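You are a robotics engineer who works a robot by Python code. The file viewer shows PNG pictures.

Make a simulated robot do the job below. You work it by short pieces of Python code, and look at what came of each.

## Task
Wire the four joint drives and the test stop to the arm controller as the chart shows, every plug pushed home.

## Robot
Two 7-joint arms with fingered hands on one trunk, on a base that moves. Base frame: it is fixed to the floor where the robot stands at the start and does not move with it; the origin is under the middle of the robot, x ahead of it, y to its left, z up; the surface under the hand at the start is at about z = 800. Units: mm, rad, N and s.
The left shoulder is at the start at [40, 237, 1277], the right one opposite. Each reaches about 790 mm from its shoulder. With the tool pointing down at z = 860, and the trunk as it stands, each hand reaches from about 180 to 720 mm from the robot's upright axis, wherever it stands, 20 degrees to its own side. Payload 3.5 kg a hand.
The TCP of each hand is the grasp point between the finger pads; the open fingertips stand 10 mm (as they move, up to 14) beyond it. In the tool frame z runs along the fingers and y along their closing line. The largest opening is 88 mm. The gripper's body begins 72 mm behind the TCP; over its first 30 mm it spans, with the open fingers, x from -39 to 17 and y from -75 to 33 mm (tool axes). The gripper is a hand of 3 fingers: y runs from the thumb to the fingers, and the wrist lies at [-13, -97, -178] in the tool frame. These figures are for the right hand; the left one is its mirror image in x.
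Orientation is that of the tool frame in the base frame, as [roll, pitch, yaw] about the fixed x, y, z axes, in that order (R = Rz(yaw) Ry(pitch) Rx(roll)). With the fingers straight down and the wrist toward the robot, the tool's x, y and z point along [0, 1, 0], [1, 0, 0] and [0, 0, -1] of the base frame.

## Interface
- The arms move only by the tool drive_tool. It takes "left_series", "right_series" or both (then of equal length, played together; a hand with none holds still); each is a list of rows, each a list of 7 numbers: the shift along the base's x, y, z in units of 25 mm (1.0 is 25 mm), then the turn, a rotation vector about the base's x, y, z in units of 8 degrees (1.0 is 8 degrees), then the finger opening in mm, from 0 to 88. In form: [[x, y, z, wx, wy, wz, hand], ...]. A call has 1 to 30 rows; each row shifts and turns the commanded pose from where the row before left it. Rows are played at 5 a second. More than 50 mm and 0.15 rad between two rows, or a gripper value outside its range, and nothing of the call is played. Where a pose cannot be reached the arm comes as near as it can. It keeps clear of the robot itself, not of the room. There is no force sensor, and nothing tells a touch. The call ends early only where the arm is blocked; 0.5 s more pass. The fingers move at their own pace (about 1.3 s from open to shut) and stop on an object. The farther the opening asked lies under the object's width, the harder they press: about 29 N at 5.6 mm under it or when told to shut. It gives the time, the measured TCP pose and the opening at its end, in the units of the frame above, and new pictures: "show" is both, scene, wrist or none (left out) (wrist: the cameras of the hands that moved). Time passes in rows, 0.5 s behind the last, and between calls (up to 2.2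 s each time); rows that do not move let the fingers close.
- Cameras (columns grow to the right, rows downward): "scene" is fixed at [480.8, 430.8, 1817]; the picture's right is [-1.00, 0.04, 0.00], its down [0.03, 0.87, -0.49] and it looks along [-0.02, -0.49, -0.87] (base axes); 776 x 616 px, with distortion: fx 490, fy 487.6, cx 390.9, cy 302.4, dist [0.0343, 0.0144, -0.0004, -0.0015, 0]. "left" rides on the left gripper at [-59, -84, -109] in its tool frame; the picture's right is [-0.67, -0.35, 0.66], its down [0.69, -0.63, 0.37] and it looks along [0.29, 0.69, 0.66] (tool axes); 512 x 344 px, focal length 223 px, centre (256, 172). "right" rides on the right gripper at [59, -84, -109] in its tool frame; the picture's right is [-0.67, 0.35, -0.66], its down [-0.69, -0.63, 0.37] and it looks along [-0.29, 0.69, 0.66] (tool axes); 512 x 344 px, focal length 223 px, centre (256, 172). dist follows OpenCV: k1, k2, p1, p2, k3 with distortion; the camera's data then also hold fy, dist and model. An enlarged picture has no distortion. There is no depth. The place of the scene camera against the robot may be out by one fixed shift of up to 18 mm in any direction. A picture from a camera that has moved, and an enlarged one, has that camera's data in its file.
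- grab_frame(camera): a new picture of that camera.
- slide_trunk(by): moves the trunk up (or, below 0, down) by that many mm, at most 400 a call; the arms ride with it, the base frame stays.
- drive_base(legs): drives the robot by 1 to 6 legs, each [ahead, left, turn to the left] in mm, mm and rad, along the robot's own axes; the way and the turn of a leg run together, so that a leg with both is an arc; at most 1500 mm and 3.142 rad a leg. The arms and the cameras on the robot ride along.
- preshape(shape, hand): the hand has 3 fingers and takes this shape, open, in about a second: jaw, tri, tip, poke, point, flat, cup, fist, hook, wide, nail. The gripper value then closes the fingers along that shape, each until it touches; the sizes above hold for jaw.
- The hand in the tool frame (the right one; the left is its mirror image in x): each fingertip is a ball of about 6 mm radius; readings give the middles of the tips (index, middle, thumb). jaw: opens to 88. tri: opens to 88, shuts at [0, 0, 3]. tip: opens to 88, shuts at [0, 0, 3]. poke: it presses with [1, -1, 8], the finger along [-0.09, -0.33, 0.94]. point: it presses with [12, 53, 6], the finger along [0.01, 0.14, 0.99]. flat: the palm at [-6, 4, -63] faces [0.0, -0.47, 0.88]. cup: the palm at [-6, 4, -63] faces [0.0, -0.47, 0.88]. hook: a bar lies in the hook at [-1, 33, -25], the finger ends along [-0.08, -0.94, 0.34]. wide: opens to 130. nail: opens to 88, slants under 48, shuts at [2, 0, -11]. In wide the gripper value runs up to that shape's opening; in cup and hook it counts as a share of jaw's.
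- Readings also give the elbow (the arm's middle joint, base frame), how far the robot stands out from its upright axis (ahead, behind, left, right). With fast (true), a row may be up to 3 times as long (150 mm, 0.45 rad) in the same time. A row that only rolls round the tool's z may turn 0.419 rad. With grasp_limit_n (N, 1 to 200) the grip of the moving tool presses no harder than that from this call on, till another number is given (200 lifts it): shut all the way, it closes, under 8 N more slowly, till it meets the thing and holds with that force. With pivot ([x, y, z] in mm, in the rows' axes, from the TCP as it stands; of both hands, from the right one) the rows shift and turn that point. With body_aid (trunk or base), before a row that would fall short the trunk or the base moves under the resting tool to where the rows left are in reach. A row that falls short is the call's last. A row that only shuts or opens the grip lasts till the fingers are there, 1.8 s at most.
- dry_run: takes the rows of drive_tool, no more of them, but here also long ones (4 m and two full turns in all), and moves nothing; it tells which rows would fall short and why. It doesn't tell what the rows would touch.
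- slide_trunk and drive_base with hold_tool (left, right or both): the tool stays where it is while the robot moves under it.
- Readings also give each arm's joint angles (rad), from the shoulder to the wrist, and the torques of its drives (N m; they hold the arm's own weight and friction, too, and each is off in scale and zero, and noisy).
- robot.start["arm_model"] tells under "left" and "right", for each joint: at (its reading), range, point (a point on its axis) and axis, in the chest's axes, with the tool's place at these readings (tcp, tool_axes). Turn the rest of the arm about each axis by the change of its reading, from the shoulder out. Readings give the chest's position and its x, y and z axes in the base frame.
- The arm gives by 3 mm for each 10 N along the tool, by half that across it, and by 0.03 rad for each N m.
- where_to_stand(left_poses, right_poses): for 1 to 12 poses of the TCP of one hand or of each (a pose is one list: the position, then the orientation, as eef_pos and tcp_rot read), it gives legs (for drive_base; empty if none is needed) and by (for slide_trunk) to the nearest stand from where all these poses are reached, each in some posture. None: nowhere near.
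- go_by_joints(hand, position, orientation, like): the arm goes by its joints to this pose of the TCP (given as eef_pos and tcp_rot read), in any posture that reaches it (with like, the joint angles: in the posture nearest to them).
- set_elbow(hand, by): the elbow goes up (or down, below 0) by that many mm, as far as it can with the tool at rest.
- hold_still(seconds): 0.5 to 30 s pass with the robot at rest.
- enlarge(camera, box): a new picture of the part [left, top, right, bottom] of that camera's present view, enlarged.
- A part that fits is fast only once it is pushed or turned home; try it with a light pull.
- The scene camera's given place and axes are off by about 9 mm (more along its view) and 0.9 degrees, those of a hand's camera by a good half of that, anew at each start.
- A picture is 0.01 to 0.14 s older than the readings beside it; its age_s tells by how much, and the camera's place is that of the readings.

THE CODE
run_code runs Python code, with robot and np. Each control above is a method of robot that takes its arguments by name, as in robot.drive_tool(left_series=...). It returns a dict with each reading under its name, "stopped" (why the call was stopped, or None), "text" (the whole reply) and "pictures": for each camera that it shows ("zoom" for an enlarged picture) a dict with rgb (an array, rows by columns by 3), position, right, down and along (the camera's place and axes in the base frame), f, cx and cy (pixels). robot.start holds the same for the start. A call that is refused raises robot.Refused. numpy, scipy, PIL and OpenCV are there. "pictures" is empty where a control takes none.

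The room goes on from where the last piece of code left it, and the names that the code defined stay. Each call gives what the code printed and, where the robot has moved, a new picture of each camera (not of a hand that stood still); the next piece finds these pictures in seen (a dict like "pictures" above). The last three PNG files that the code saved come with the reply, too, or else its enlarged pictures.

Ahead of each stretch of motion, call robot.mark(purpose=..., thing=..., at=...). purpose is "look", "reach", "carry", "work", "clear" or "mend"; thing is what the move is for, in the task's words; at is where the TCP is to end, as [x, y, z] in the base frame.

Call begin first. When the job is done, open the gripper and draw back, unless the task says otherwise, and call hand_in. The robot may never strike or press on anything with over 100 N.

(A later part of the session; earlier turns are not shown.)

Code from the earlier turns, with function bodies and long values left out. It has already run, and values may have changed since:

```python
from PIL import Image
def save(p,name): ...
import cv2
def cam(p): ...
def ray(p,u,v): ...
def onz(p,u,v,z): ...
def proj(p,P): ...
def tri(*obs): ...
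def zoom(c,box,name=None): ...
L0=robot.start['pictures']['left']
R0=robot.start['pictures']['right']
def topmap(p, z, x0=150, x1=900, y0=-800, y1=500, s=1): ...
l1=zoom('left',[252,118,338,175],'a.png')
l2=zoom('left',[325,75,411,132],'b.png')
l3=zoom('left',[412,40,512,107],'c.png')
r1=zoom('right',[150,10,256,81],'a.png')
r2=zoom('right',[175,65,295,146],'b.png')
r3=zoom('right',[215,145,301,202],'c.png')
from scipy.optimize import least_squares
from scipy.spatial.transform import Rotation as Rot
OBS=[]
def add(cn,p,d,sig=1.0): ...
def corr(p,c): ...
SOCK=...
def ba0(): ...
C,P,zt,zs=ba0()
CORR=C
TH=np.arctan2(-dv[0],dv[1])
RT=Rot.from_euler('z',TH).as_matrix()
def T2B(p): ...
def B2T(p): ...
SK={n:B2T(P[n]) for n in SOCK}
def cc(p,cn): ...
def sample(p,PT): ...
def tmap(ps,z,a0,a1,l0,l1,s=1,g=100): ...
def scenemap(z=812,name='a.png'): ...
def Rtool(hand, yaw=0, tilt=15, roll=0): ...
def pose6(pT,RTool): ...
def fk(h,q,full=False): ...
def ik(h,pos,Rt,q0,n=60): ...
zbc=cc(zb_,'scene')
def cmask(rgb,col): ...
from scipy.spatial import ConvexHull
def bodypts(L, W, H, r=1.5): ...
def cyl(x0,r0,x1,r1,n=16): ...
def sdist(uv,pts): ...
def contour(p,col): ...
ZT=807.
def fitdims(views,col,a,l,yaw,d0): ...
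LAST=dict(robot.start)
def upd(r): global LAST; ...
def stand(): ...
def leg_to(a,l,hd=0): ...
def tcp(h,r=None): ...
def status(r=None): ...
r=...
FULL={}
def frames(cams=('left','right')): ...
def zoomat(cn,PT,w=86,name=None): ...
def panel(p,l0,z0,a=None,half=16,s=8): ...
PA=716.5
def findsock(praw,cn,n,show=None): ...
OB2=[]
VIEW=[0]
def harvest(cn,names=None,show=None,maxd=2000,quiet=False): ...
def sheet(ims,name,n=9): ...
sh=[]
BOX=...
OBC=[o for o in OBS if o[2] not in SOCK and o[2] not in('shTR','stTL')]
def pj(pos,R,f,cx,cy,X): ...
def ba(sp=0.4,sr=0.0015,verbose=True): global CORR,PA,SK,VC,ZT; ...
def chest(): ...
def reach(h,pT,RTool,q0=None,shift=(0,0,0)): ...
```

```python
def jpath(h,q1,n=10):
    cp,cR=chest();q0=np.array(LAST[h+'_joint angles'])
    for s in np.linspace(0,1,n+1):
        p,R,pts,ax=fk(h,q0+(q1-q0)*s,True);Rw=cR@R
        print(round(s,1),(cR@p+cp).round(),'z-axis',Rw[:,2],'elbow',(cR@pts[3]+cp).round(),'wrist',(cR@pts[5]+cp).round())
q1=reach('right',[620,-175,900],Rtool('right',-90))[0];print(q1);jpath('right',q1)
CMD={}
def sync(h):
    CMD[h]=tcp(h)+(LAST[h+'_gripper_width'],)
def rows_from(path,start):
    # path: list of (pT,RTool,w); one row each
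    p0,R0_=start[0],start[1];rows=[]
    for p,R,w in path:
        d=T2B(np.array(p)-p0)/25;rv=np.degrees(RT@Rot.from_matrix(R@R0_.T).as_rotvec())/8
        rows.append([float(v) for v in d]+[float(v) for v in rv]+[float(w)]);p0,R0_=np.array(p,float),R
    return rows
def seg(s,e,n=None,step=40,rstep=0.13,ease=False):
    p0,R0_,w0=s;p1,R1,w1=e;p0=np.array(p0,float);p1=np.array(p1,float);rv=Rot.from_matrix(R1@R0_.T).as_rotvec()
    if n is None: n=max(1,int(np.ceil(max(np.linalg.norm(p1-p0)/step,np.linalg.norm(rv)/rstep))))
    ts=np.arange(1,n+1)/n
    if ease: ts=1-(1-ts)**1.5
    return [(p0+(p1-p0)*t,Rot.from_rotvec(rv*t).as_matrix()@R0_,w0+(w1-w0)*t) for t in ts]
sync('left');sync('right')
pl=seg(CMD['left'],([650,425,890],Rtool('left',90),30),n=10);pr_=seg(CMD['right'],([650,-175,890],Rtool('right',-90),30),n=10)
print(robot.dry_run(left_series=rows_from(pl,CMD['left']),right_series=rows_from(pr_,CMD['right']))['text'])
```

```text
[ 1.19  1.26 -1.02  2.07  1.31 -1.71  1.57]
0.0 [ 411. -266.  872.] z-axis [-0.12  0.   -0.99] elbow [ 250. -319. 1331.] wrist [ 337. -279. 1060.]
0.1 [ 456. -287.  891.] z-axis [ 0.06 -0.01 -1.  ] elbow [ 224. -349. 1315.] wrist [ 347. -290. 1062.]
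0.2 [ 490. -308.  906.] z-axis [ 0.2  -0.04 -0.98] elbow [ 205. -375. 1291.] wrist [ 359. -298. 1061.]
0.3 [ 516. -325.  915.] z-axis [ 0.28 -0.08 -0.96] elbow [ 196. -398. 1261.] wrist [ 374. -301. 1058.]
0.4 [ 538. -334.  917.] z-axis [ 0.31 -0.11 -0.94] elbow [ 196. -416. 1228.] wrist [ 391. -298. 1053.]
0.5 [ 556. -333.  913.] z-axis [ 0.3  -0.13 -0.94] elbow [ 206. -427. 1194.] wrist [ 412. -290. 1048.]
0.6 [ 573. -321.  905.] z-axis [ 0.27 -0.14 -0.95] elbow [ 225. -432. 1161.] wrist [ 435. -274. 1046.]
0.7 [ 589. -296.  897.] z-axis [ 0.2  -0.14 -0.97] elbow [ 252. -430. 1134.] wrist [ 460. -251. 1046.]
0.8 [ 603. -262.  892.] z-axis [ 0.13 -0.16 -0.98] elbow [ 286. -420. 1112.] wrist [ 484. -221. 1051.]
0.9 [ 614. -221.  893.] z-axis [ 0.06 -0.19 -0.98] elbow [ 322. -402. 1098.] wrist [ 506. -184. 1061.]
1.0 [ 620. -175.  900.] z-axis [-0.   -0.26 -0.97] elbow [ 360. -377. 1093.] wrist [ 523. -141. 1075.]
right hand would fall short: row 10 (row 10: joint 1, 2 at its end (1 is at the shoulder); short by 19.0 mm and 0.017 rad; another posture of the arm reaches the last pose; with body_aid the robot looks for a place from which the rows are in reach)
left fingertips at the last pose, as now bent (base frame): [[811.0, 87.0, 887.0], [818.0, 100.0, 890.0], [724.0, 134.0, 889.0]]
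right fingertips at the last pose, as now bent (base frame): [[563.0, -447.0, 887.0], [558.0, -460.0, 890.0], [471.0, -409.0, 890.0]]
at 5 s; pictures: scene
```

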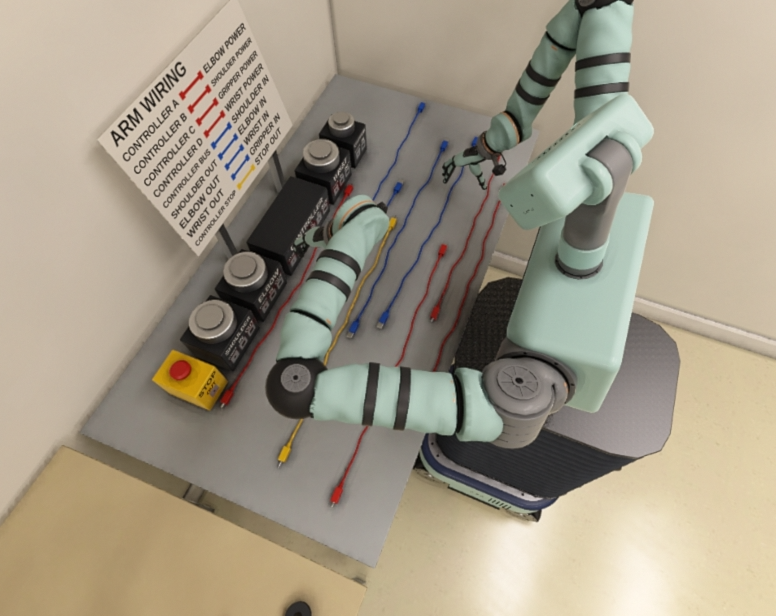

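```python
def mark(purpose,thing,pT): robot.mark(purpose=purpose,thing=thing,at=[float(v) for v in T2B(pT)])
def play(left=None,right=None,show='none',**kw):
    n=max(len(left or []),len(right or []));args={}
    for h,pth in(('left',left),('right',right)):
        if pth:
            pth=list(pth)+[pth[-1]]*(n-len(pth));args[h+'_series']=rows_from(pth,CMD[h])
    r=upd(robot.drive_tool(**args,**kw))
    for h,pth in(('left',left),('right',right)):
        if pth:
            CMD[h]=(np.array(pth[-1][0],float),pth[-1][1],pth[-1][2]);p,R=tcp(h)
            print(h,'at',p,'err',p-CMD[h][0],'rot err deg',np.degrees(Rot.from_matrix(R@CMD[h][1].T).as_rotvec()),'w',r[h+'_gripper_width'],'elbow',B2T(r[h+'_elbow']).round())
    if r['stopped']: print('STOPPED',r['stopped'])
    return r
mark('reach','right plug of the red lead nearest the boxes',[645,-175,870])
p6=pose6([600,-175,900],Rtool('right',-90))
r=upd(robot.go_by_joints(hand='right',position=p6[:3],orientation=p6[3:],like=[float(v) for v in q1]));status()
if not r['stopped']:
    CMD['right']=(np.array([600,-175,900.]),Rtool('right',-90),88)
    mark('reach','both plugs of the red lead nearest the boxes',[645,424,865])
    pl=seg(CMD['left'],([645,424,865],Rtool('left',90),28),n=9);pr_=seg(CMD['right'],([645,-175,865],Rtool('right',-90),28),n=9)
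    r=play(pl,pr_);print(r['text'])
```

```text
t 6.9 stopped None stand [88.9  96.93  0.04]
left [593.48 132.23 981.3 ] w 87.7 elbow [ 463.  430. 1149.] q [ 1.69  0.78 -1.19  1.99  1.67 -1.97  2.19]
right [ 601.42 -174.53  898.5 ] w 88.0 elbow [ 350. -389. 1088.] q [ 1.13  1.29 -0.97  2.16  1.32 -1.76  1.62]
left at [646.52 419.63 866.1 ] err [ 1.52 -4.37  1.1 ] rot err deg [-0.1  -0.25 -0.19] w 28.9 elbow [ 347.  584. 1099.]
right at [ 646.36 -173.77  864.2 ] err [ 1.36  1.23 -0.8 ] rot err deg [0.05 0.03 0.04] w 27.3 elbow [ 368. -368. 1062.]
clock: 9.9
left_eef_pos: [763.0, 109.1, 866.1]
left_tcp_rot: [3.137, -0.26, 1.135]
left_gripper_width: 28.9
left_shape: jaw
left_fingertips: [[-4.5, 18.8, 3.2], [8.7, 19.7, 3.0], [-0.1, -20.8, 1.4]]
left_joint angles: [1.178, 1.325, -1.134, 1.941, 1.168, -1.414, 1.401]
left_joint torques: [11.45, 6.37, 5.34, 0.76, 0.01, -0.12, 0.1]
left_elbow: [560.0, 384.4, 1099.4]
right_eef_pos: [513.5, -429.3, 864.2]
right_tcp_rot: [-3.141, 0.261, 1.138]
right_gripper_width: 27.3
right_shape: jaw
right_fingertips: [[5.2, 20.1, 4.5], [-9.1, 18.8, 4.1], [0.2, -20.7, 3.0]]
right_joint angles: [1.108, 1.169, -0.993, 1.957, 1.196, -1.649, 1.497]
right_joint torques: [12.9, 5.48, 6.7, 1.54, -0.54, -0.14, 0.05]
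right_elbow: [178.9, -488.3, 1062.5]
left joints allow a turn about the tool's z of: [2.793, -1.047]
right joints allow a turn about the tool's z of: [0.873, -2.618]
trunk travel left (down, up): [-191.0, 264.0]
robot x, y, heading: [121.4, 50.6, -0.433]
stands out: [607.0, 251.0, 555.0, 532.0]
chest position: [150.7, 39.0, 1110.5]
chest axes: [[0.8924, -0.4106, -0.1874], [0.418, 0.9085, -0.0001], [0.1702, -0.0783, 0.9823]]
at 10 s; pictures: scene, right, left
```

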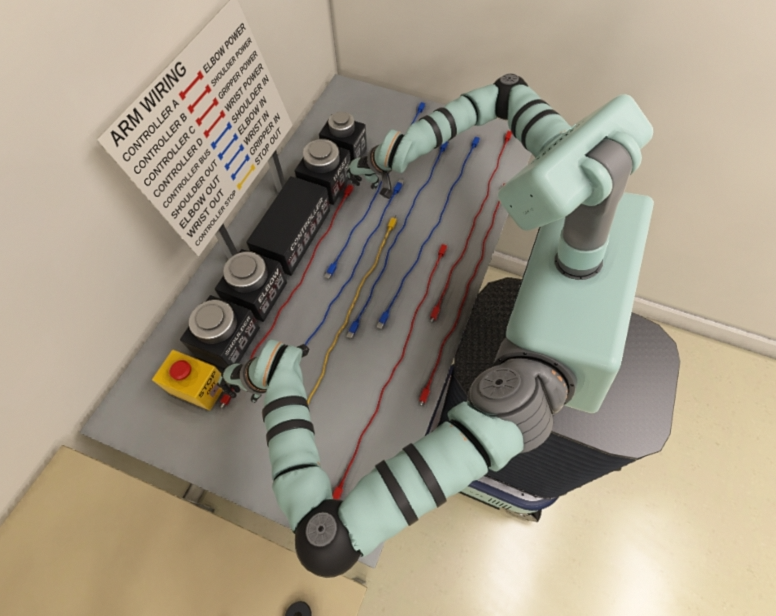

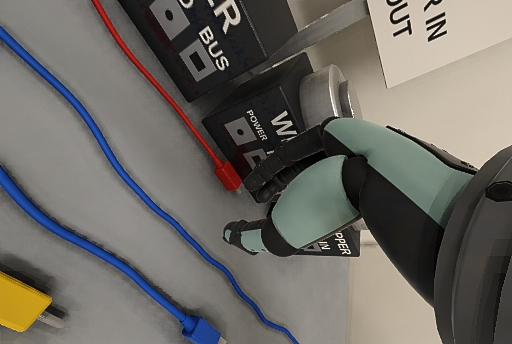

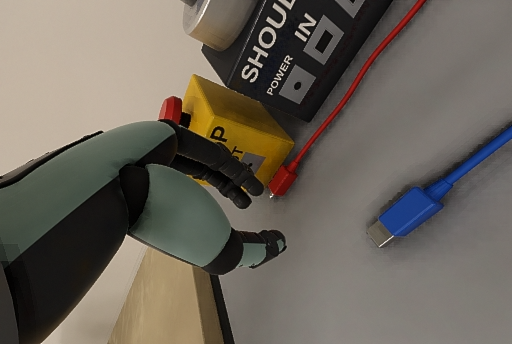

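```python
rr=frames(('left','right','scene'))
r=robot.grab_frame(camera='left');print(r['text'])
sh=[]
for cn in('left','right'): harvest(cn,show=sh)
ba()
h1=zoom('scene',[190,325,320,428],'a.png');h2=zoom('scene',[315,115,445,218],'b.png')
h3=zoom('right',[200,110,400,270],'c.png')
```

```text
taken
left {'SH_P': [-0.7, -1.0], 'SH_IN': [-0.8, -1.1]}
right {'D': [-0.7, 0.2], 'BUS': [-0.8, 0.2], 'WR_P': [-0.7, 0.3]}
cost 14.8 dof 139 a0,slope,zs,pitch,zt [715.6    0.   838.71  33.98 804.39] sd [1.51 2.29 1.83 0.05 1.97] l [ 431.3   350.37  220.4    86.44 -149.37 -286.35] sd 1.262842467293025
scene [ 1.6  -3.23  5.55] [-1.03 -0.02  0.42] sd [5.35 4.22 2.63 0.32 0.45 0.32]
left [1.08 2.13 2.96] [-0.46 -0.07  0.13] sd [1.42 1.6  1.78 0.23 0.24 0.23]
right [ 2.42  3.02 -4.56] [-0.06  0.14  0.03] sd [1.69 1.55 1.4  0.24 0.21 0.18]
view corr rms 0.10906689140471626 0.02668487363152718
at 10 s; pictures: a.png, b.png, c.png
```

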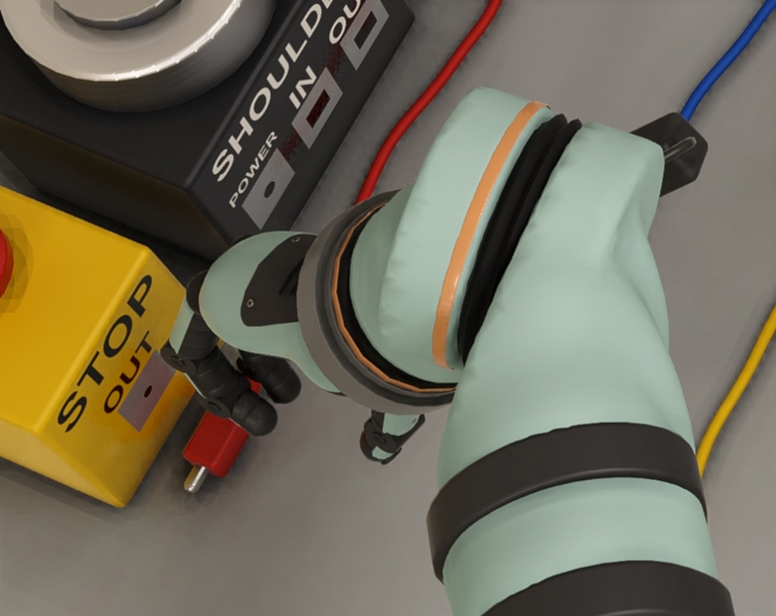

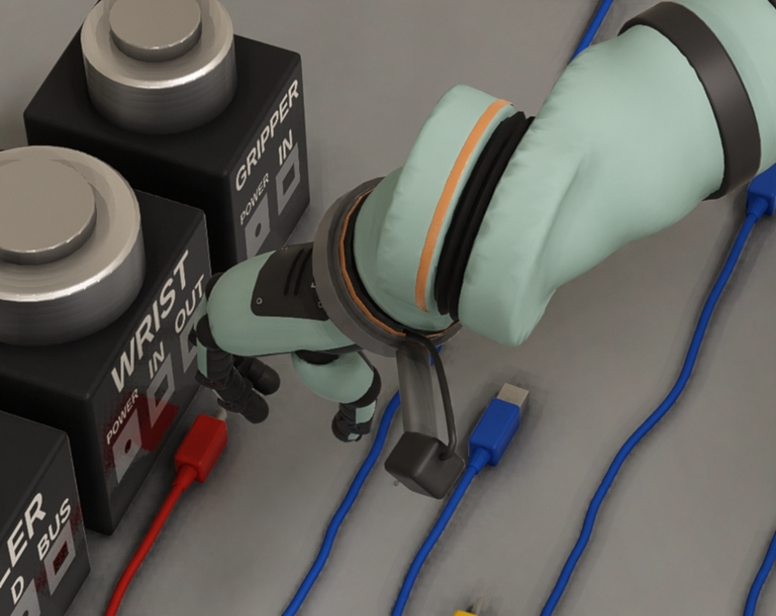

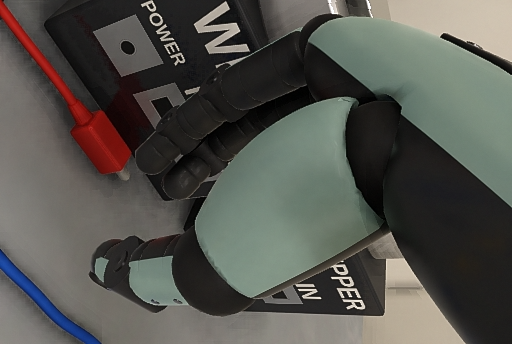

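```python
def toolpose_from_cam(h,p):
    pass
def tips(h,r=None):
    r=r or LAST;p,R=tcp(h,r);return np.array(r[h+'_fingertips'])@R.T+p
def crop(im,c,half,k):
    x,y=int(c[0]),int(c[1]);im=cv2.copyMakeBorder(im,half,half,half,half,cv2.BORDER_CONSTANT)
    return cv2.resize(im[y:y+2*half,x:x+2*half],None,fx=k,fy=k,interpolation=cv2.INTER_CUBIC)
def drawtips(p,h,im=None):
    im=np.ascontiguousarray(np.asarray(p['rgb']).astype(np.uint8).copy()) if im is None else im
    for t in tips(h):
        X=T2B(t);u,v=proj(p,X)[0];rad=6*p['f']/np.linalg.norm(X-p['position'])
        cv2.circle(im,(int(u*16),int(v*16)),int(rad*16),(0,255,0),1,cv2.LINE_AA,4)
    return im
def bright(im,g=.6): return (255*(np.asarray(im)/255.)**g).astype(np.uint8)
hr=cc(zoom('right',[205,150,325,265]),'right');hl=cc(zoom('left',[187,150,307,275]),'left')
Image.fromarray(np.hstack([drawtips(hr,'right',bright(hr['rgb'])),drawtips(hl,'left',bright(hl['rgb']))])).save('a.png')
h1c,h2c=cc(h1,'scene'),cc(h2,'scene')
Image.fromarray(np.hstack([crop(drawtips(h1c,'left',bright(h1['rgb'])),(280,360),150,2),crop(drawtips(h2c,'right',bright(h2['rgb'])),(290,350),150,2)])).save('b.png')
print(cam(FULL['left'])['position'],LAST['pictures']['left']['position'] if 'left' in LAST['pictures'] else None, seen['left']['position'])
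for h in('left','right'):
    p,R=tcp(h);print(h,R.T@(B2T(FULL[h]['position'])-p))
```

```text
[650.5  68.7 954.7] None [650.5  68.7 954.7]
left [ -58.51  -84.44 -107.64]
right [  55.78  -85.95 -108.62]
at 10 s; pictures: a.png, b.png
```

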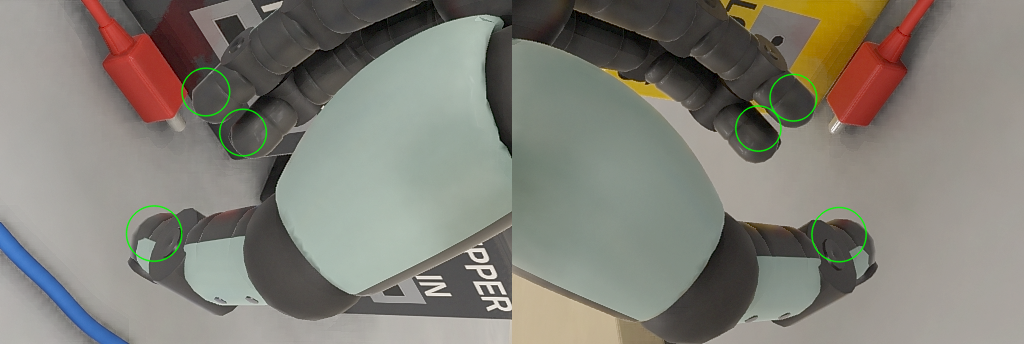

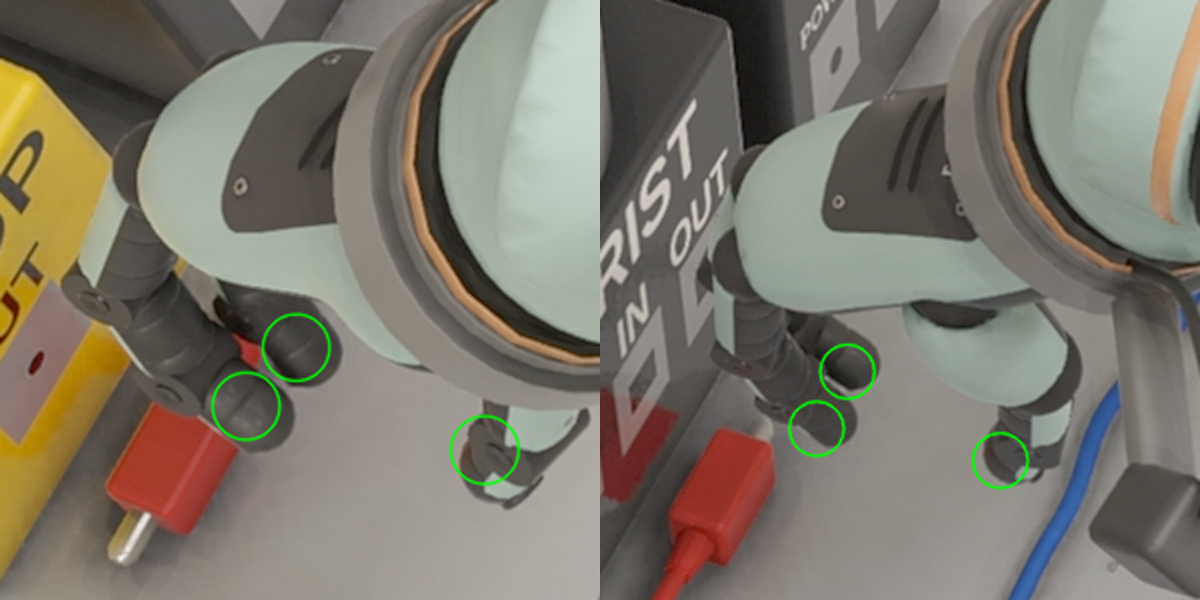

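```python
print(r.keys())
def intool(h,X): 
    p,R=tcp(h);return R.T@(B2T(X)-p)
def onplane_tool(h,pic,u,v,x):
    o,d=ray(pic,u,v);p,R=tcp(h);o=R.T@(B2T(o)-p);d=R.T@B2T(d);return o+d*(x-o[0])/d[0],d
for nm,(x,y),xt in[('tip',(256,410),8.7),('DIPcap',(163,393),15),('PIPcap',(92,298),17),('MCP',(135,170),13)]:
    print('L',nm,*onplane_tool('left',h1c,130+x/2,210+y/2,xt))
for nm,(x,y),xt in[('tip',(828,420),5.2),('DIPcap',(772,407),12),('PIPcap',(733,362),15),('MCP',(735,265),10)]:
    print('R',nm,*onplane_tool('right',h2c,140+(x-600)/2,200+y/2,xt))
h3c=cc(h3,'right')
for nm,a,b in[('tip',(828,420),(152,158)),('DIP',(772,407),(170,118)),('PIP',(733,362),(222,72)),('thumbDIP',(1025,455),(118,268))]:
    t=tri((h2c,140+(a[0]-600)/2,200+a[1]/2),(h3c,*b));print(nm,intool('right',t[0]),t[1])
Image.fromarray(cv2.resize(bright(zoom('right',[235,120,345,200])['rgb'],.5),None,fx=2,fy=2,interpolation=cv2.INTER_CUBIC)).save('a.png')
```

```text
dict_keys(['stopped', 'text', 'taken', 'pictures'])
L tip [ 8.7  17.61  3.  ] [-0.38  0.39  0.84]
L DIPcap [15.   30.4  -2.73] [-0.37  0.4   0.84]
L PIPcap [ 17.    37.79 -29.8 ] [-0.38  0.42  0.83]
L MCP [ 13.    25.25 -70.06] [-0.4   0.42  0.82]
R tip [ 5.2  16.17 -1.29] [-0.38  0.32  0.87]
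R DIPcap [ 12.    23.76 -14.57] [-0.38  0.33  0.87]
R PIPcap [ 15.    26.93 -37.17] [-0.38  0.33  0.86]
R MCP [ 10.    21.78 -70.97] [-0.39  0.34  0.85]
tip [ 3.61 17.09  1.04] [0.5, 0.5]
DIP [  9.6   25.53 -10.04] [0.4, 0.4]
PIP [ 13.6   27.48 -35.9 ] [0.8, 0.8]
thumbDIP [  2.71 -30.04 -10.71] [0.8, 0.8]
at 10 s; pictures: a.png
```

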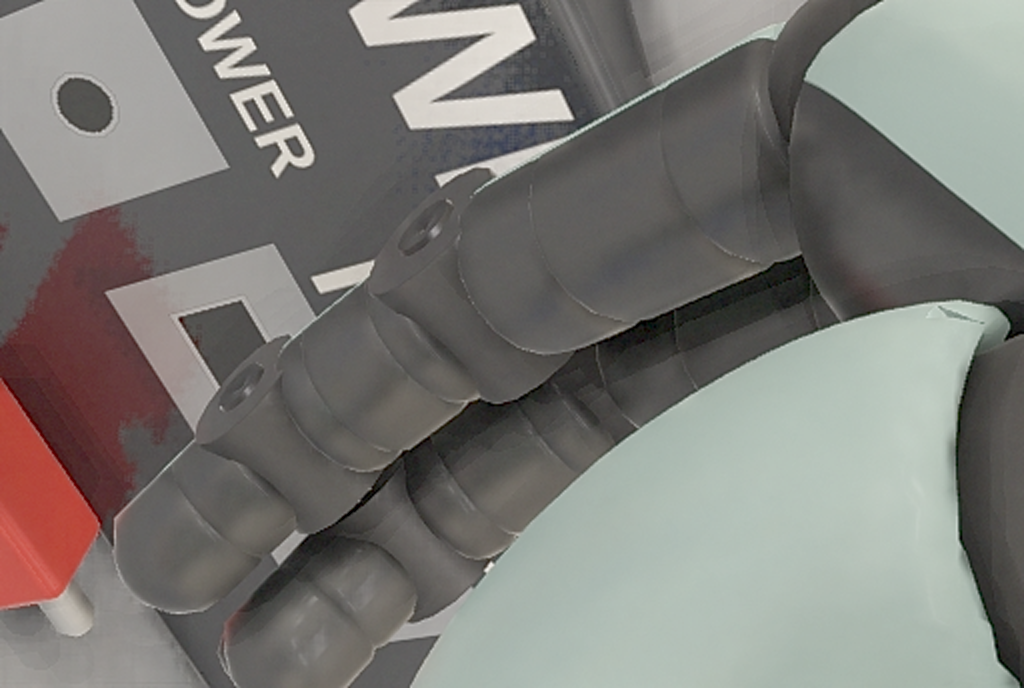

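```python
def mount(h,r,p):
    pos,R=tcp(h,r);Rc=RT.T@np.stack([p['right'],p['down'],p['along']],1)
    return R.T@(B2T(p['position'])-pos),R.T@Rc
M0={h:mount(h,robot.start,robot.start['pictures'][h]) for h in('left','right')}
r=upd(robot.hold_still(seconds=0.5));status();frames()
for h in('left','right'):
    m=mount(h,r,FULL[h]);print(h,M0[h][0],m[0],np.degrees(Rot.from_matrix(m[1]@M0[h][1].T).as_rotvec()),r[h+'_fingertips'])
DIM=(26.6,13.2,13.2)
def plugR(yaw,pitch=0,roll=0): return Rot.from_euler('ZYX',[yaw,pitch,roll],degrees=True).as_matrix()
def drawplug(p,pos,R,col,im=None):
    im=np.ascontiguousarray(bright(p['rgb'],.8)) if im is None else im
    parts=[bodypts(*DIM),cyl(-DIM[0],4,-DIM[0]-10,2.8),pinpts(col)]
    for pts in parts:
        uv=proj(p,T2B(pts@R.T+pos));hh=uv[ConvexHull(uv).vertices]
        cv2.polylines(im,[(hh*16).astype(np.int32)],True,(0,255,0),1,cv2.LINE_AA,4)
    return im
PIN={'red':10.,'yellow':14.,'blue':12.}
def pinpts(col):
    L=PIN[col]
    if col=='blue': return np.array([[x,y*(6-c),z*(4-c)] for x,c in((0,0),(L-2,0),(L,1.3)) for y in(-1,1) for z in(-1,1)],float)
    r=2.75 if col=='red' else 1.75
    return np.vstack([cyl(0,r,L-2,r),cyl(L-2,r,L,r-1.2)])
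def fitplug(views,col,a,l,yaw,thrs=(5,3,1.5,.8,.6),freez=False):
    cs=[contour(p,col) for p in views]
    def pr(x,i,pts): return proj(views[i],T2B(pts@plugR(x[2]).T+[x[0],x[1],ZT+DIM[2]/2+(x[3] if freez else 0)]))
    x=np.array([a,l,yaw]+([0] if freez else []),float);bp=bodypts(*DIM);bo=cyl(-DIM[0],4.5,-DIM[0]-25,3.5)
    for thr in thrs:
        sel=[]
        for i,p in enumerate(views):
            sc=p['f']/((T2B([x[0],x[1],ZT])-p['position'])@p['along'])
            d=sdist(pr(x,i,bp),cs[i])/sc;db=sdist(pr(x,i,bo),cs[i])/sc
            sel.append((cs[i][(abs(d)<thr)&(db>0.5)],sc))
        s=least_squares(lambda x:np.concatenate([sdist(pr(x,i,bp),sel[i][0])/sel[i][1] for i in range(len(views))]),x,loss='cauchy',f_scale=max(.3,thr/4));x=s.x
    return x,round(float(np.std(s.fun)),2),len(s.fun)
def lookplug(cn,col,a,l,yaw,ims=None,**kw):
    c=np.array([a,l,ZT+6.6])-plugR(yaw)[:,0]*12;p=cc(FULL[cn],cn);dep=(T2B(c)-p['position'])@p['along']
    z=cc(zoomat(cn,c,w=max(86,p['f']*105/dep)),cn);x,sd,n=fitplug([z],col,a,l,yaw,**kw)
    print(cn,col,x,'sd',sd,'n',n)
    if ims is not None:
        im=drawplug(z,[x[0],x[1],ZT+6.6],plugR(x[2]),col)
        if cn=='scene':
            u,v=proj(z,T2B(c))[0];im=cv2.resize(crop(im,(u,v),115,1),(344,344),interpolation=cv2.INTER_CUBIC)
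        ims.append(im)
    return x
def row(ims,name='a.png'): Image.fromarray(np.hstack(ims)).save(name)
ims=[];xl=lookplug('left','red',696,441,90,ims);xr=lookplug('right','red',697,-195,-90,ims);row(ims)
```

```text
t 10.4 stopped None stand [88.9  96.93  0.04]
left [646.74 419.62 865.9 ] w 28.9 elbow [ 347.  584. 1099.] q [ 1.18  1.32 -1.13  1.94  1.17 -1.41  1.4 ]
right [ 646.54 -173.69  864.1 ] w 27.3 elbow [ 368. -368. 1062.] q [ 1.11  1.17 -0.99  1.96  1.2  -1.65  1.5 ]
left [ -58.96  -82.72 -109.61] [ -58.4   -84.48 -107.71] [-0.14  0.1   0.18] [[-5.1, 19.5, 3.6], [8.7, 19.7, 3.0], [-0.1, -20.8, 1.4]]
right [  58.53  -84.56 -107.15] [  55.75  -85.95 -108.72] [-0.03  0.1  -0.15] [[5.2, 20.1, 4.5], [-9.1, 18.8, 4.1], [0.2, -20.7, 3.0]]
left red [695.11 441.5   89.91] sd 0.2 n 284
right red [ 697.59 -195.67  -89.36] sd 0.12 n 232
at 10 s; pictures: scene, a.png
```

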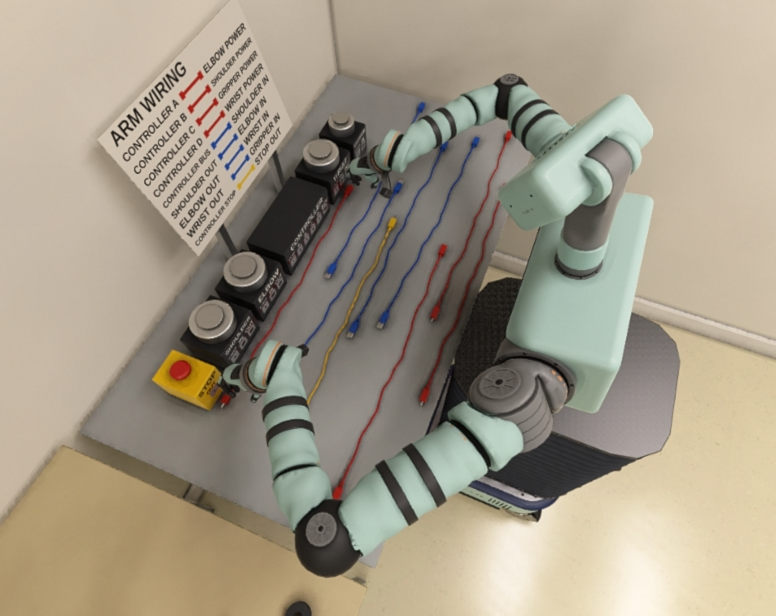

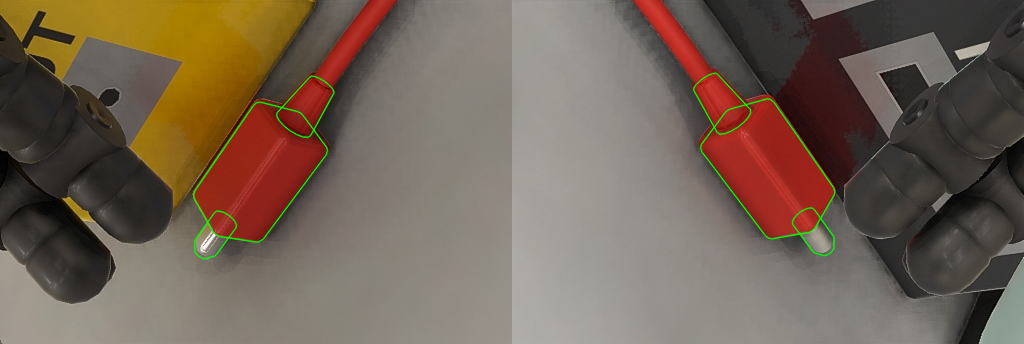

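```python
MS={h:[M0[h],mount(h,r,FULL[h])] for h in('left','right')}
mark('reach','red lead nearest the boxes, to slide its plugs out',[656,424,815])
try:
    r=upd(robot.preshape(shape='point',hand='both'))
except robot.Refused as e:
    print(e)
    upd(robot.preshape(shape='point',hand='left'));r=upd(robot.preshape(shape='point',hand='right'))
status();print(r['left_fingertips'],r['right_fingertips'])
frames(('left','right','scene'))
for h in('left','right'): print(mount(h,r,FULL[h])[0],tips(h))
hr=cc(zoom('right',[190,110,350,250]),'right');hl=cc(zoom('left',[162,110,322,250]),'left')
row([drawtips(hr,'right',bright(hr['rgb'])),drawtips(hl,'left',bright(hl['rgb']))])
h1c=cc(zoom('scene',[170,325,300,428]),'scene');h2c=cc(zoom('scene',[305,115,435,218]),'scene')
row([crop(drawtips(h1c,'left',bright(h1c['rgb'])),(360,360),150,2),crop(drawtips(h2c,'right',bright(h2c['rgb'])),(300,350),150,2)],'b.png')
```

```text
no such shape or hand
t 13.6 stopped None stand [89.12 96.92  0.04]
left [646.74 419.62 866.1 ] w 80.6 elbow [ 344.  586. 1099.] q [ 1.18  1.32 -1.13  1.94  1.17 -1.41  1.4 ]
right [ 646.73 -173.6   864.3 ] w 80.5 elbow [ 368. -368. 1062.] q [ 1.11  1.17 -0.99  1.96  1.2  -1.65  1.5 ]
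[[-11.7, 52.1, -0.3], [7.9, -6.5, -47.8], [-14.6, 26.4, -22.8]] [[11.1, 53.1, -0.2], [-8.1, -6.0, -44.2], [15.9, 28.8, -22.8]]
[ -58.4   -84.48 -107.71] [[698.81 408.07 863.61]
 [640.01 414.99 914.3 ]
 [672.99 399.57 884.5 ]]
[  55.74  -86.04 -108.61] [[ 699.82 -162.79  861.6 ]
 [ 640.75 -170.03  909.1 ]
 [ 675.52 -152.34  882.21]]
at 14 s; pictures: scene, right, left, a.png, b.png
```

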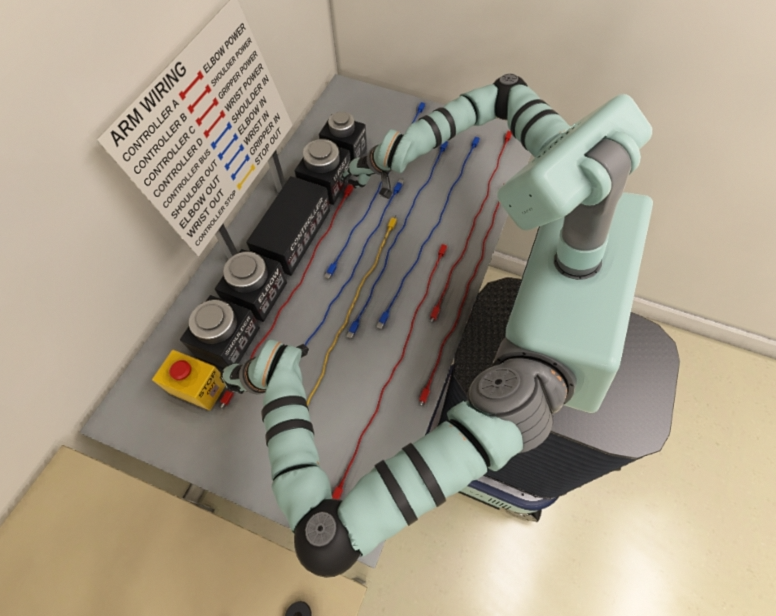

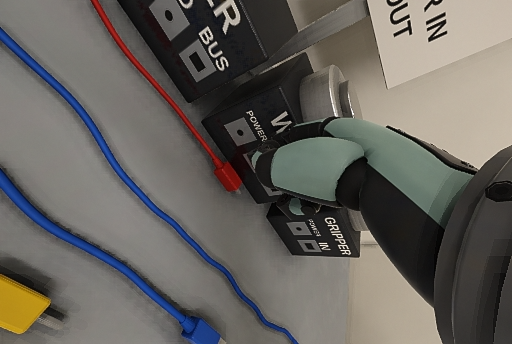

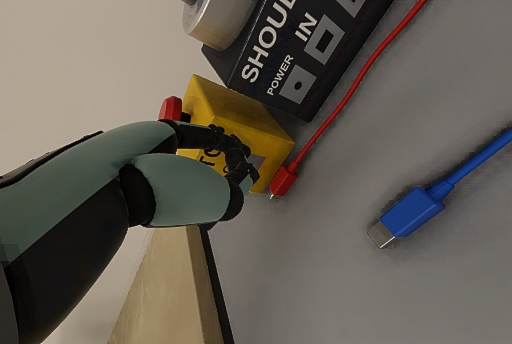

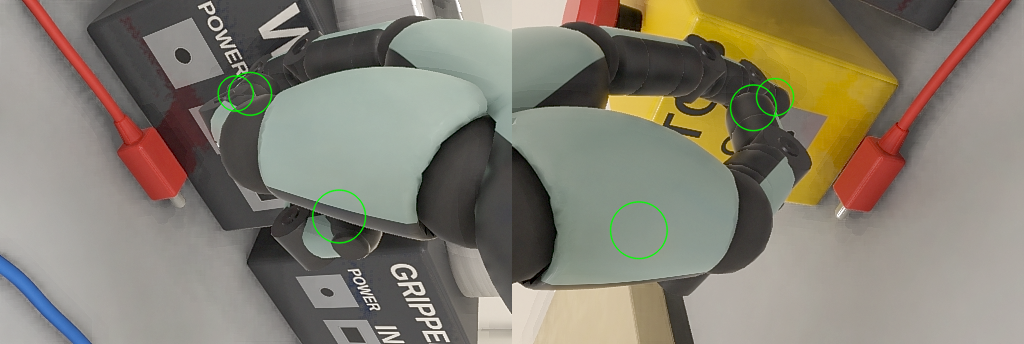

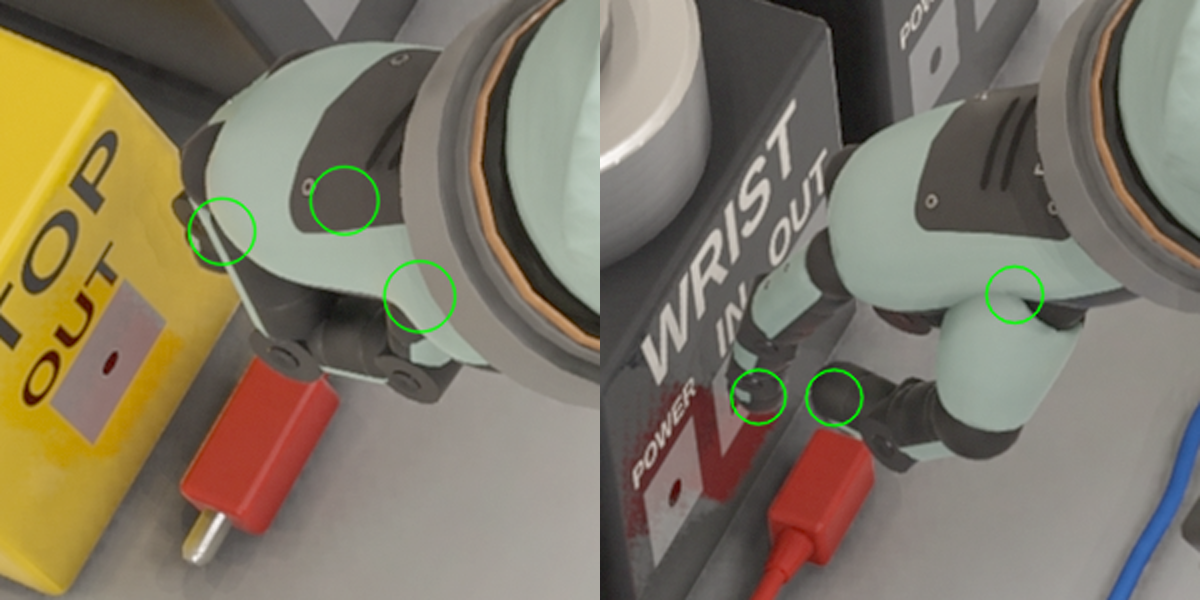

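```python
mark('work','red plugs, sliding them out from the boxes',[622,436,816])
sync('left');sync('right')
def tippath(h,pts):
    off=CMD[h][0]-tips(h)[0];return [(np.array(p,float)+off,CMD[h][1],88) for p in pts]
def rake(l0,l,a):
    return [[(a+699)/2+1,(l0+l)/2,850],[a,l,836],[a,l,826],[a,l,820],[a-1,l,816],[a-3,l,814],[a-7,l,813.5],[694,l,813.5],[686,l,813.5],[679,l,813.5],[674,l,813.5],[675,l,818],[675,l,832],[675,l,848]]
r=play(tippath('left',rake(408,425.5,708)),tippath('right',rake(-163,-179.5,708.5)));print(tips('left')[0],tips('right')[0])
```

```text
left at [620.6  440.14 848.8 ] err [-2.33  3.08 -1.69] rot err deg [0. 0. 0.] w 80.6 elbow [ 318.  599. 1098.]
right at [ 620.68 -187.32  850.5 ] err [-1.23  3.   -0.2 ] rot err deg [0. 0. 0.] w 0.1 elbow [ 344. -381. 1060.]
[672.18 428.33 845.31] [ 673.27 -176.63  847.32]
at 17 s; pictures: scene, right, left
```

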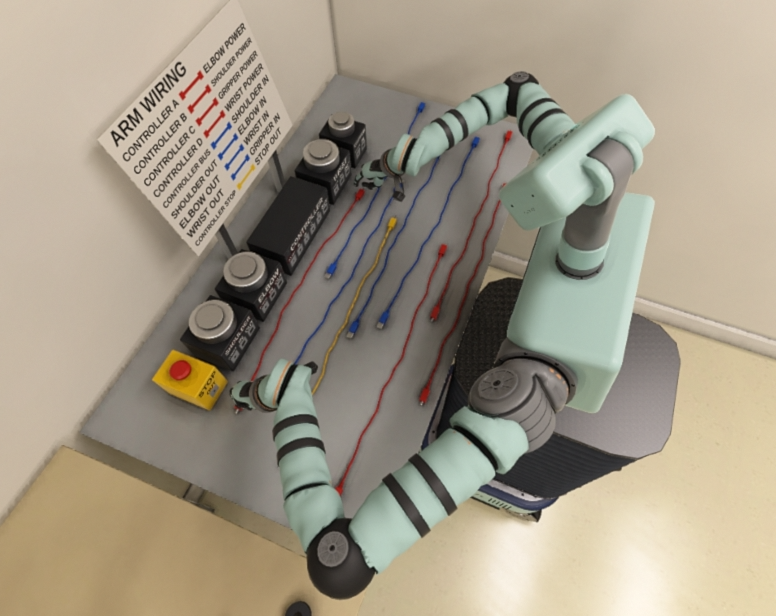

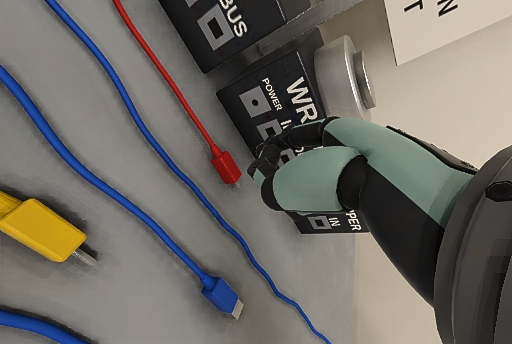

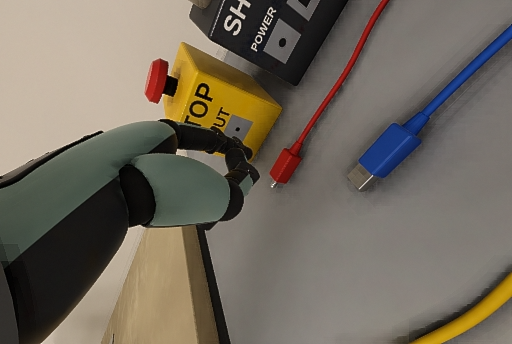

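```python
old={h:B2T(FULL[h]['position']) for h in('left','right')}
frames()
for h in('left','right'):
    MS[h].append(mount(h,LAST,FULL[h]));print(h,'cam moved',B2T(FULL[h]['position'])-old[h],MS[h][-1][0])
    harvest(h)
ba()
ims=[];xl=lookplug('left','red',660,441,90,ims);xr=lookplug('right','red',661,-195,-90,ims);row(ims)
mark('reach','both plugs of the first red lead',[660,424,815])
upd(robot.preshape(shape='jaw',hand='left'));r=upd(robot.preshape(shape='jaw',hand='right'));status()
```

```text
left cam moved [-24.58  20.47 -15.4 ] [ -57.95  -82.91 -109.55]
left {'S_OUT': [0.1, 0.6], 'SH_P': [0.4, 0.6]}
right cam moved [-24.79 -11.92 -13.6 ] [  57.42  -84.77 -109.27]
right {'BUS': [0.7, 0.6], 'WR_P': [0.7, 0.7], 'GR_IN': [1.0, 0.9]}
cost 16.5 dof 149 a0,slope,zs,pitch,zt [715.89   0.32 838.83  33.98 804.51] sd [1.41 2.12 1.72 0.05 1.87] l [ 431.46  350.56  220.56   86.6  -149.22 -286.17] sd 1.179224287960647
scene [ 1.44 -3.11  5.38] [-1.03 -0.03  0.44] sd [5.28 4.06 2.47 0.31 0.45 0.3 ]
left [1.03 2.23 3.12] [-0.42 -0.09  0.12] sd [1.33 1.55 1.69 0.21 0.23 0.22]
right [ 2.42  3.13 -4.19] [-0.02  0.14  0.06] sd [1.63 1.44 1.3  0.2  0.19 0.17]
view corr rms 0.15718413151997238 0.03156067642888974
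left red [662.91 442.5   94.49] sd 0.1 n 363
right red [ 664.12 -193.6   -93.12] sd 0.1 n 359
t 18.8 stopped None stand [88.9  96.93  0.04]
left [620.1  439.79 849.  ] w 81.0 elbow [ 317.  602. 1100.] q [ 1.08  1.4  -1.12  2.01  1.1  -1.35  1.41]
right [ 620.69 -189.74  850.1 ] w 83.0 elbow [ 347. -381. 1064.] q [ 1.04  1.24 -0.99  2.04  1.15 -1.61  1.52]
at 19 s; pictures: scene, right, a.png
```

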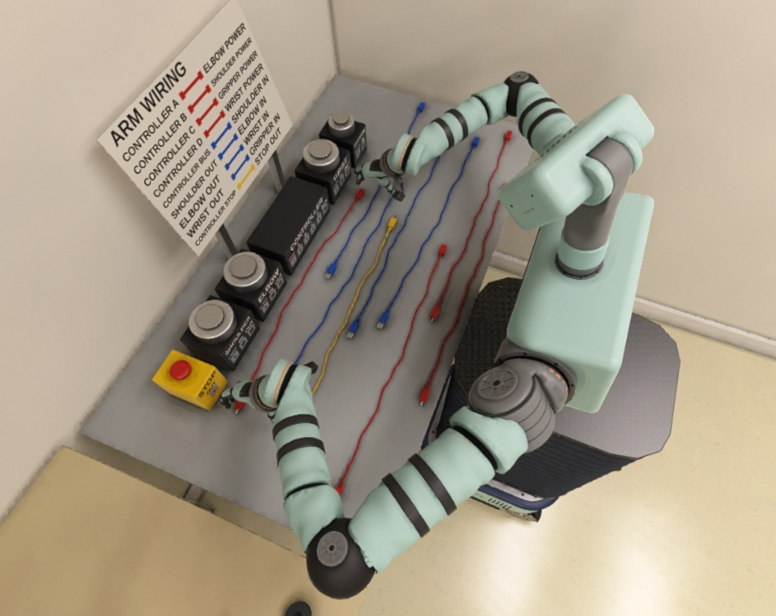

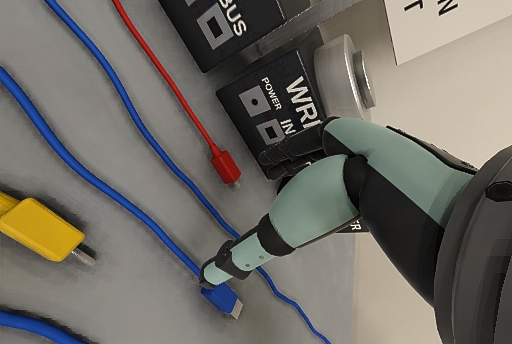

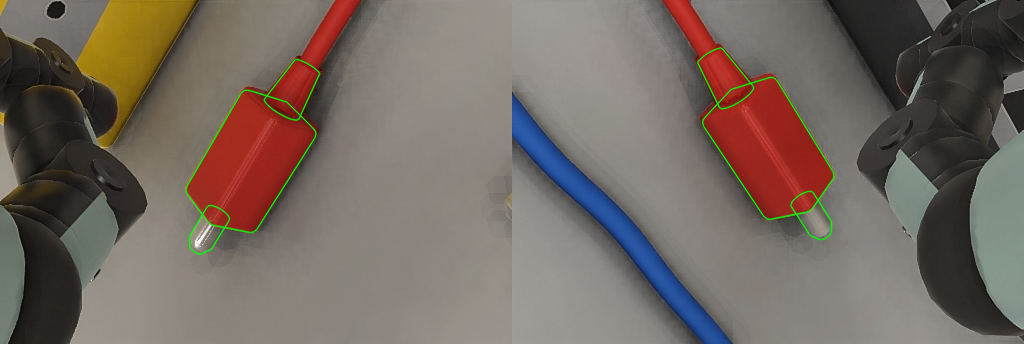

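```python
old={h:B2T(FULL[h]['position']) for h in('left','right')}
frames()
def meanmount(h):
    return np.mean([m[0] for m in MS[h]],0),Rot.from_matrix(np.array([m[1] for m in MS[h]])).mean().as_matrix()
def hand(h,p=None):
    p=FULL[h] if p is None else p
    t,Rm=meanmount(h);Rc=RT.T@np.stack([p['right'],p['down'],p['along']],1);U,_,Vt=np.linalg.svd(Rc);R=U@Vt@Rm.T
    return B2T(p['position'])-R@t,R
def rdeg(Ra,Rb): return np.degrees(Rot.from_matrix(Ra@Rb.T).as_rotvec())
for h in('left','right'):
    print(h,'cam moved',B2T(FULL[h]['position'])-old[h],mount(h,LAST,FULL[h])[0],'mean mount',meanmount(h)[0])
    p,R=hand(h);print(p,p-CMD[h][0],rdeg(R,CMD[h][1]),rdeg(R,Rtool(h,90 if h=='left' else -90)))
print(LAST['text'])
```

```text
left cam moved [-1.29  0.17 -0.8 ] [ -57.71  -83.7  -108.45] mean mount [ -58.43  -83.37 -108.96]
[620.03 440.45 848.78] [-2.9   3.39 -1.71] [-0.01 -0.06 -0.11] [-0.11 -0.32 -0.3 ]
right cam moved [-0.23 -0.22  0.3 ] [  59.37  -85.02 -110.51] mean mount [  57.24  -85.09 -108.38]
[ 620.91 -187.05  851.68] [-1.    3.27  0.98] [-0.05  0.01  0.11] [-0.    0.04  0.15]
clock: 18.8
left_eef_pos: [747.5, 138.5, 849.0]
left_tcp_rot: [3.137, -0.26, 1.135]
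left_gripper_width: 81.0
left_shape: jaw
left_fingertips: [[-4.8, 49.9, 1.8], [8.3, 49.6, 3.5], [-0.3, -50.2, 0.2]]
left_joint angles: [1.079, 1.4, -1.117, 2.014, 1.096, -1.351, 1.414]
left_joint torques: [10.61, 7.13, 5.04, 0.86, -0.06, -0.15, 0.07]
left_elbow: [540.6, 412.7, 1099.8]
right_eef_pos: [483.5, -433.0, 850.1]
right_tcp_rot: [-3.141, 0.261, 1.138]
right_gripper_width: 83.0
right_shape: jaw
right_fingertips: [[4.8, 50.0, 2.1], [-8.3, 45.9, 4.1], [1.0, -45.0, 3.5]]
right_joint angles: [1.037, 1.236, -0.995, 2.04, 1.147, -1.611, 1.524]
right_joint torques: [11.46, 6.09, 6.41, 1.75, -0.52, -0.2, 0.08]
right_elbow: [154.5, -491.7, 1063.7]
trunk travel left (down, up): [-191.0, 264.0]
robot x, y, heading: [121.4, 50.6, -0.433]
stands out: [595.0, 251.0, 571.0, 546.0]
chest position: [149.5, 40.1, 1112.3]
chest axes: [[0.8925, -0.4107, -0.1866], [0.418, 0.9084, -0.0001], [0.1696, -0.0779, 0.9824]]
at 21 s; pictures: none, as the robot has not moved
```

```python
LOG=[]
def resync():
    frames()
    for h in('left','right'):
        p,R=hand(h);CMD[h]=(p,R,CMD[h][2])
def go(left=None,right=None,**kw):
    r=play0(left,right,**kw);frames()
    for h,pth in(('left',left),('right',right)):
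        if pth:
            MS[h].append(mount(h,r,FULL[h]));p,R=hand(h);LOG.append((h,CMD[h][0].copy(),p,np.array(r[h+'_joint angles'])))
            print(h,'at',p,'err',p-CMD[h][0],'rot',rdeg(R,CMD[h][1]),'w',r[h+'_gripper_width'],'elb',B2T(r[h+'_elbow']).round())
    return r
def play0(left=None,right=None,**kw):
    n=max(len(left or []),len(right or []));args={}
    for h,pth in(('left',left),('right',right)):
        if pth:
            pth=list(pth)+[pth[-1]]*(n-len(pth));args[h+'_series']=rows_from(pth,CMD[h])
    r=upd(robot.drive_tool(**args,**kw))
    for h,pth in(('left',left),('right',right)):
        if pth: CMD[h]=(np.array(pth[-1][0],float),pth[-1][1],pth[-1][2])
    if r['stopped']: print('STOPPED',r['stopped'],'\n',r['text'])
    return r
def tips(h,r=None):
    p,R=hand(h);return np.array(LAST[h+'_fingertips'])@R.T+p
BACK=18.5;GH=11.0
def grasp_pose(h,x):
    d=plugR(x[2])[:,0];return np.array([x[0],x[1],ZT+GH])-BACK*d,Rtool(h,x[2])
resync()
G={'left':grasp_pose('left',xl),'right':grasp_pose('right',xr)};pp={}
for h in G:
    p,R=G[h];s=(CMD[h][0],CMD[h][1],26)
    pp[h]=seg(s,(p+[-8,0,28],R,26),n=4)+[(p+[-2,0,19],R,26),(p+[0,0,10],R,26),(p+[0,0,4],R,26),(p+[0,0,1.5],R,26)]
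r=go(pp['left'],pp['right'])
def handview(name='a.png',box=(215,165,315,275),hs=('left','right'),tp=True):
    ims=[]
    for h in hs:
        b=box if h=='right' else (512-box[2],box[1],512-box[0],box[3]);z=cc(zoom(h,b),h);im=bright(z['rgb'],.7)
        ims.append(drawtips(z,h,im) if tp else im)
    row(ims,name)
handview()
for h in G: print(tips(h))
```

```text
left at [666.08 424.84 817.44] err [1.72 0.78 0.42] rot [-0.25  0.29  0.31] w 26.0 elb [ 363.  571. 1068.]
right at [ 664.46 -178.07  816.75] err [-0.66 -2.95 -0.26] rot [-0.11  0.03 -0.33] w 25.6 elb [ 376. -350. 1029.]
[[686.13 422.36 813.44]
 [683.75 435.48 816.85]
 [647.08 423.9  815.85]]
[[ 683.46 -175.37  812.18]
 [ 682.78 -188.26  815.77]
 [ 644.53 -177.96  814.26]]
at 26 s; pictures: scene, right, left, a.png
```

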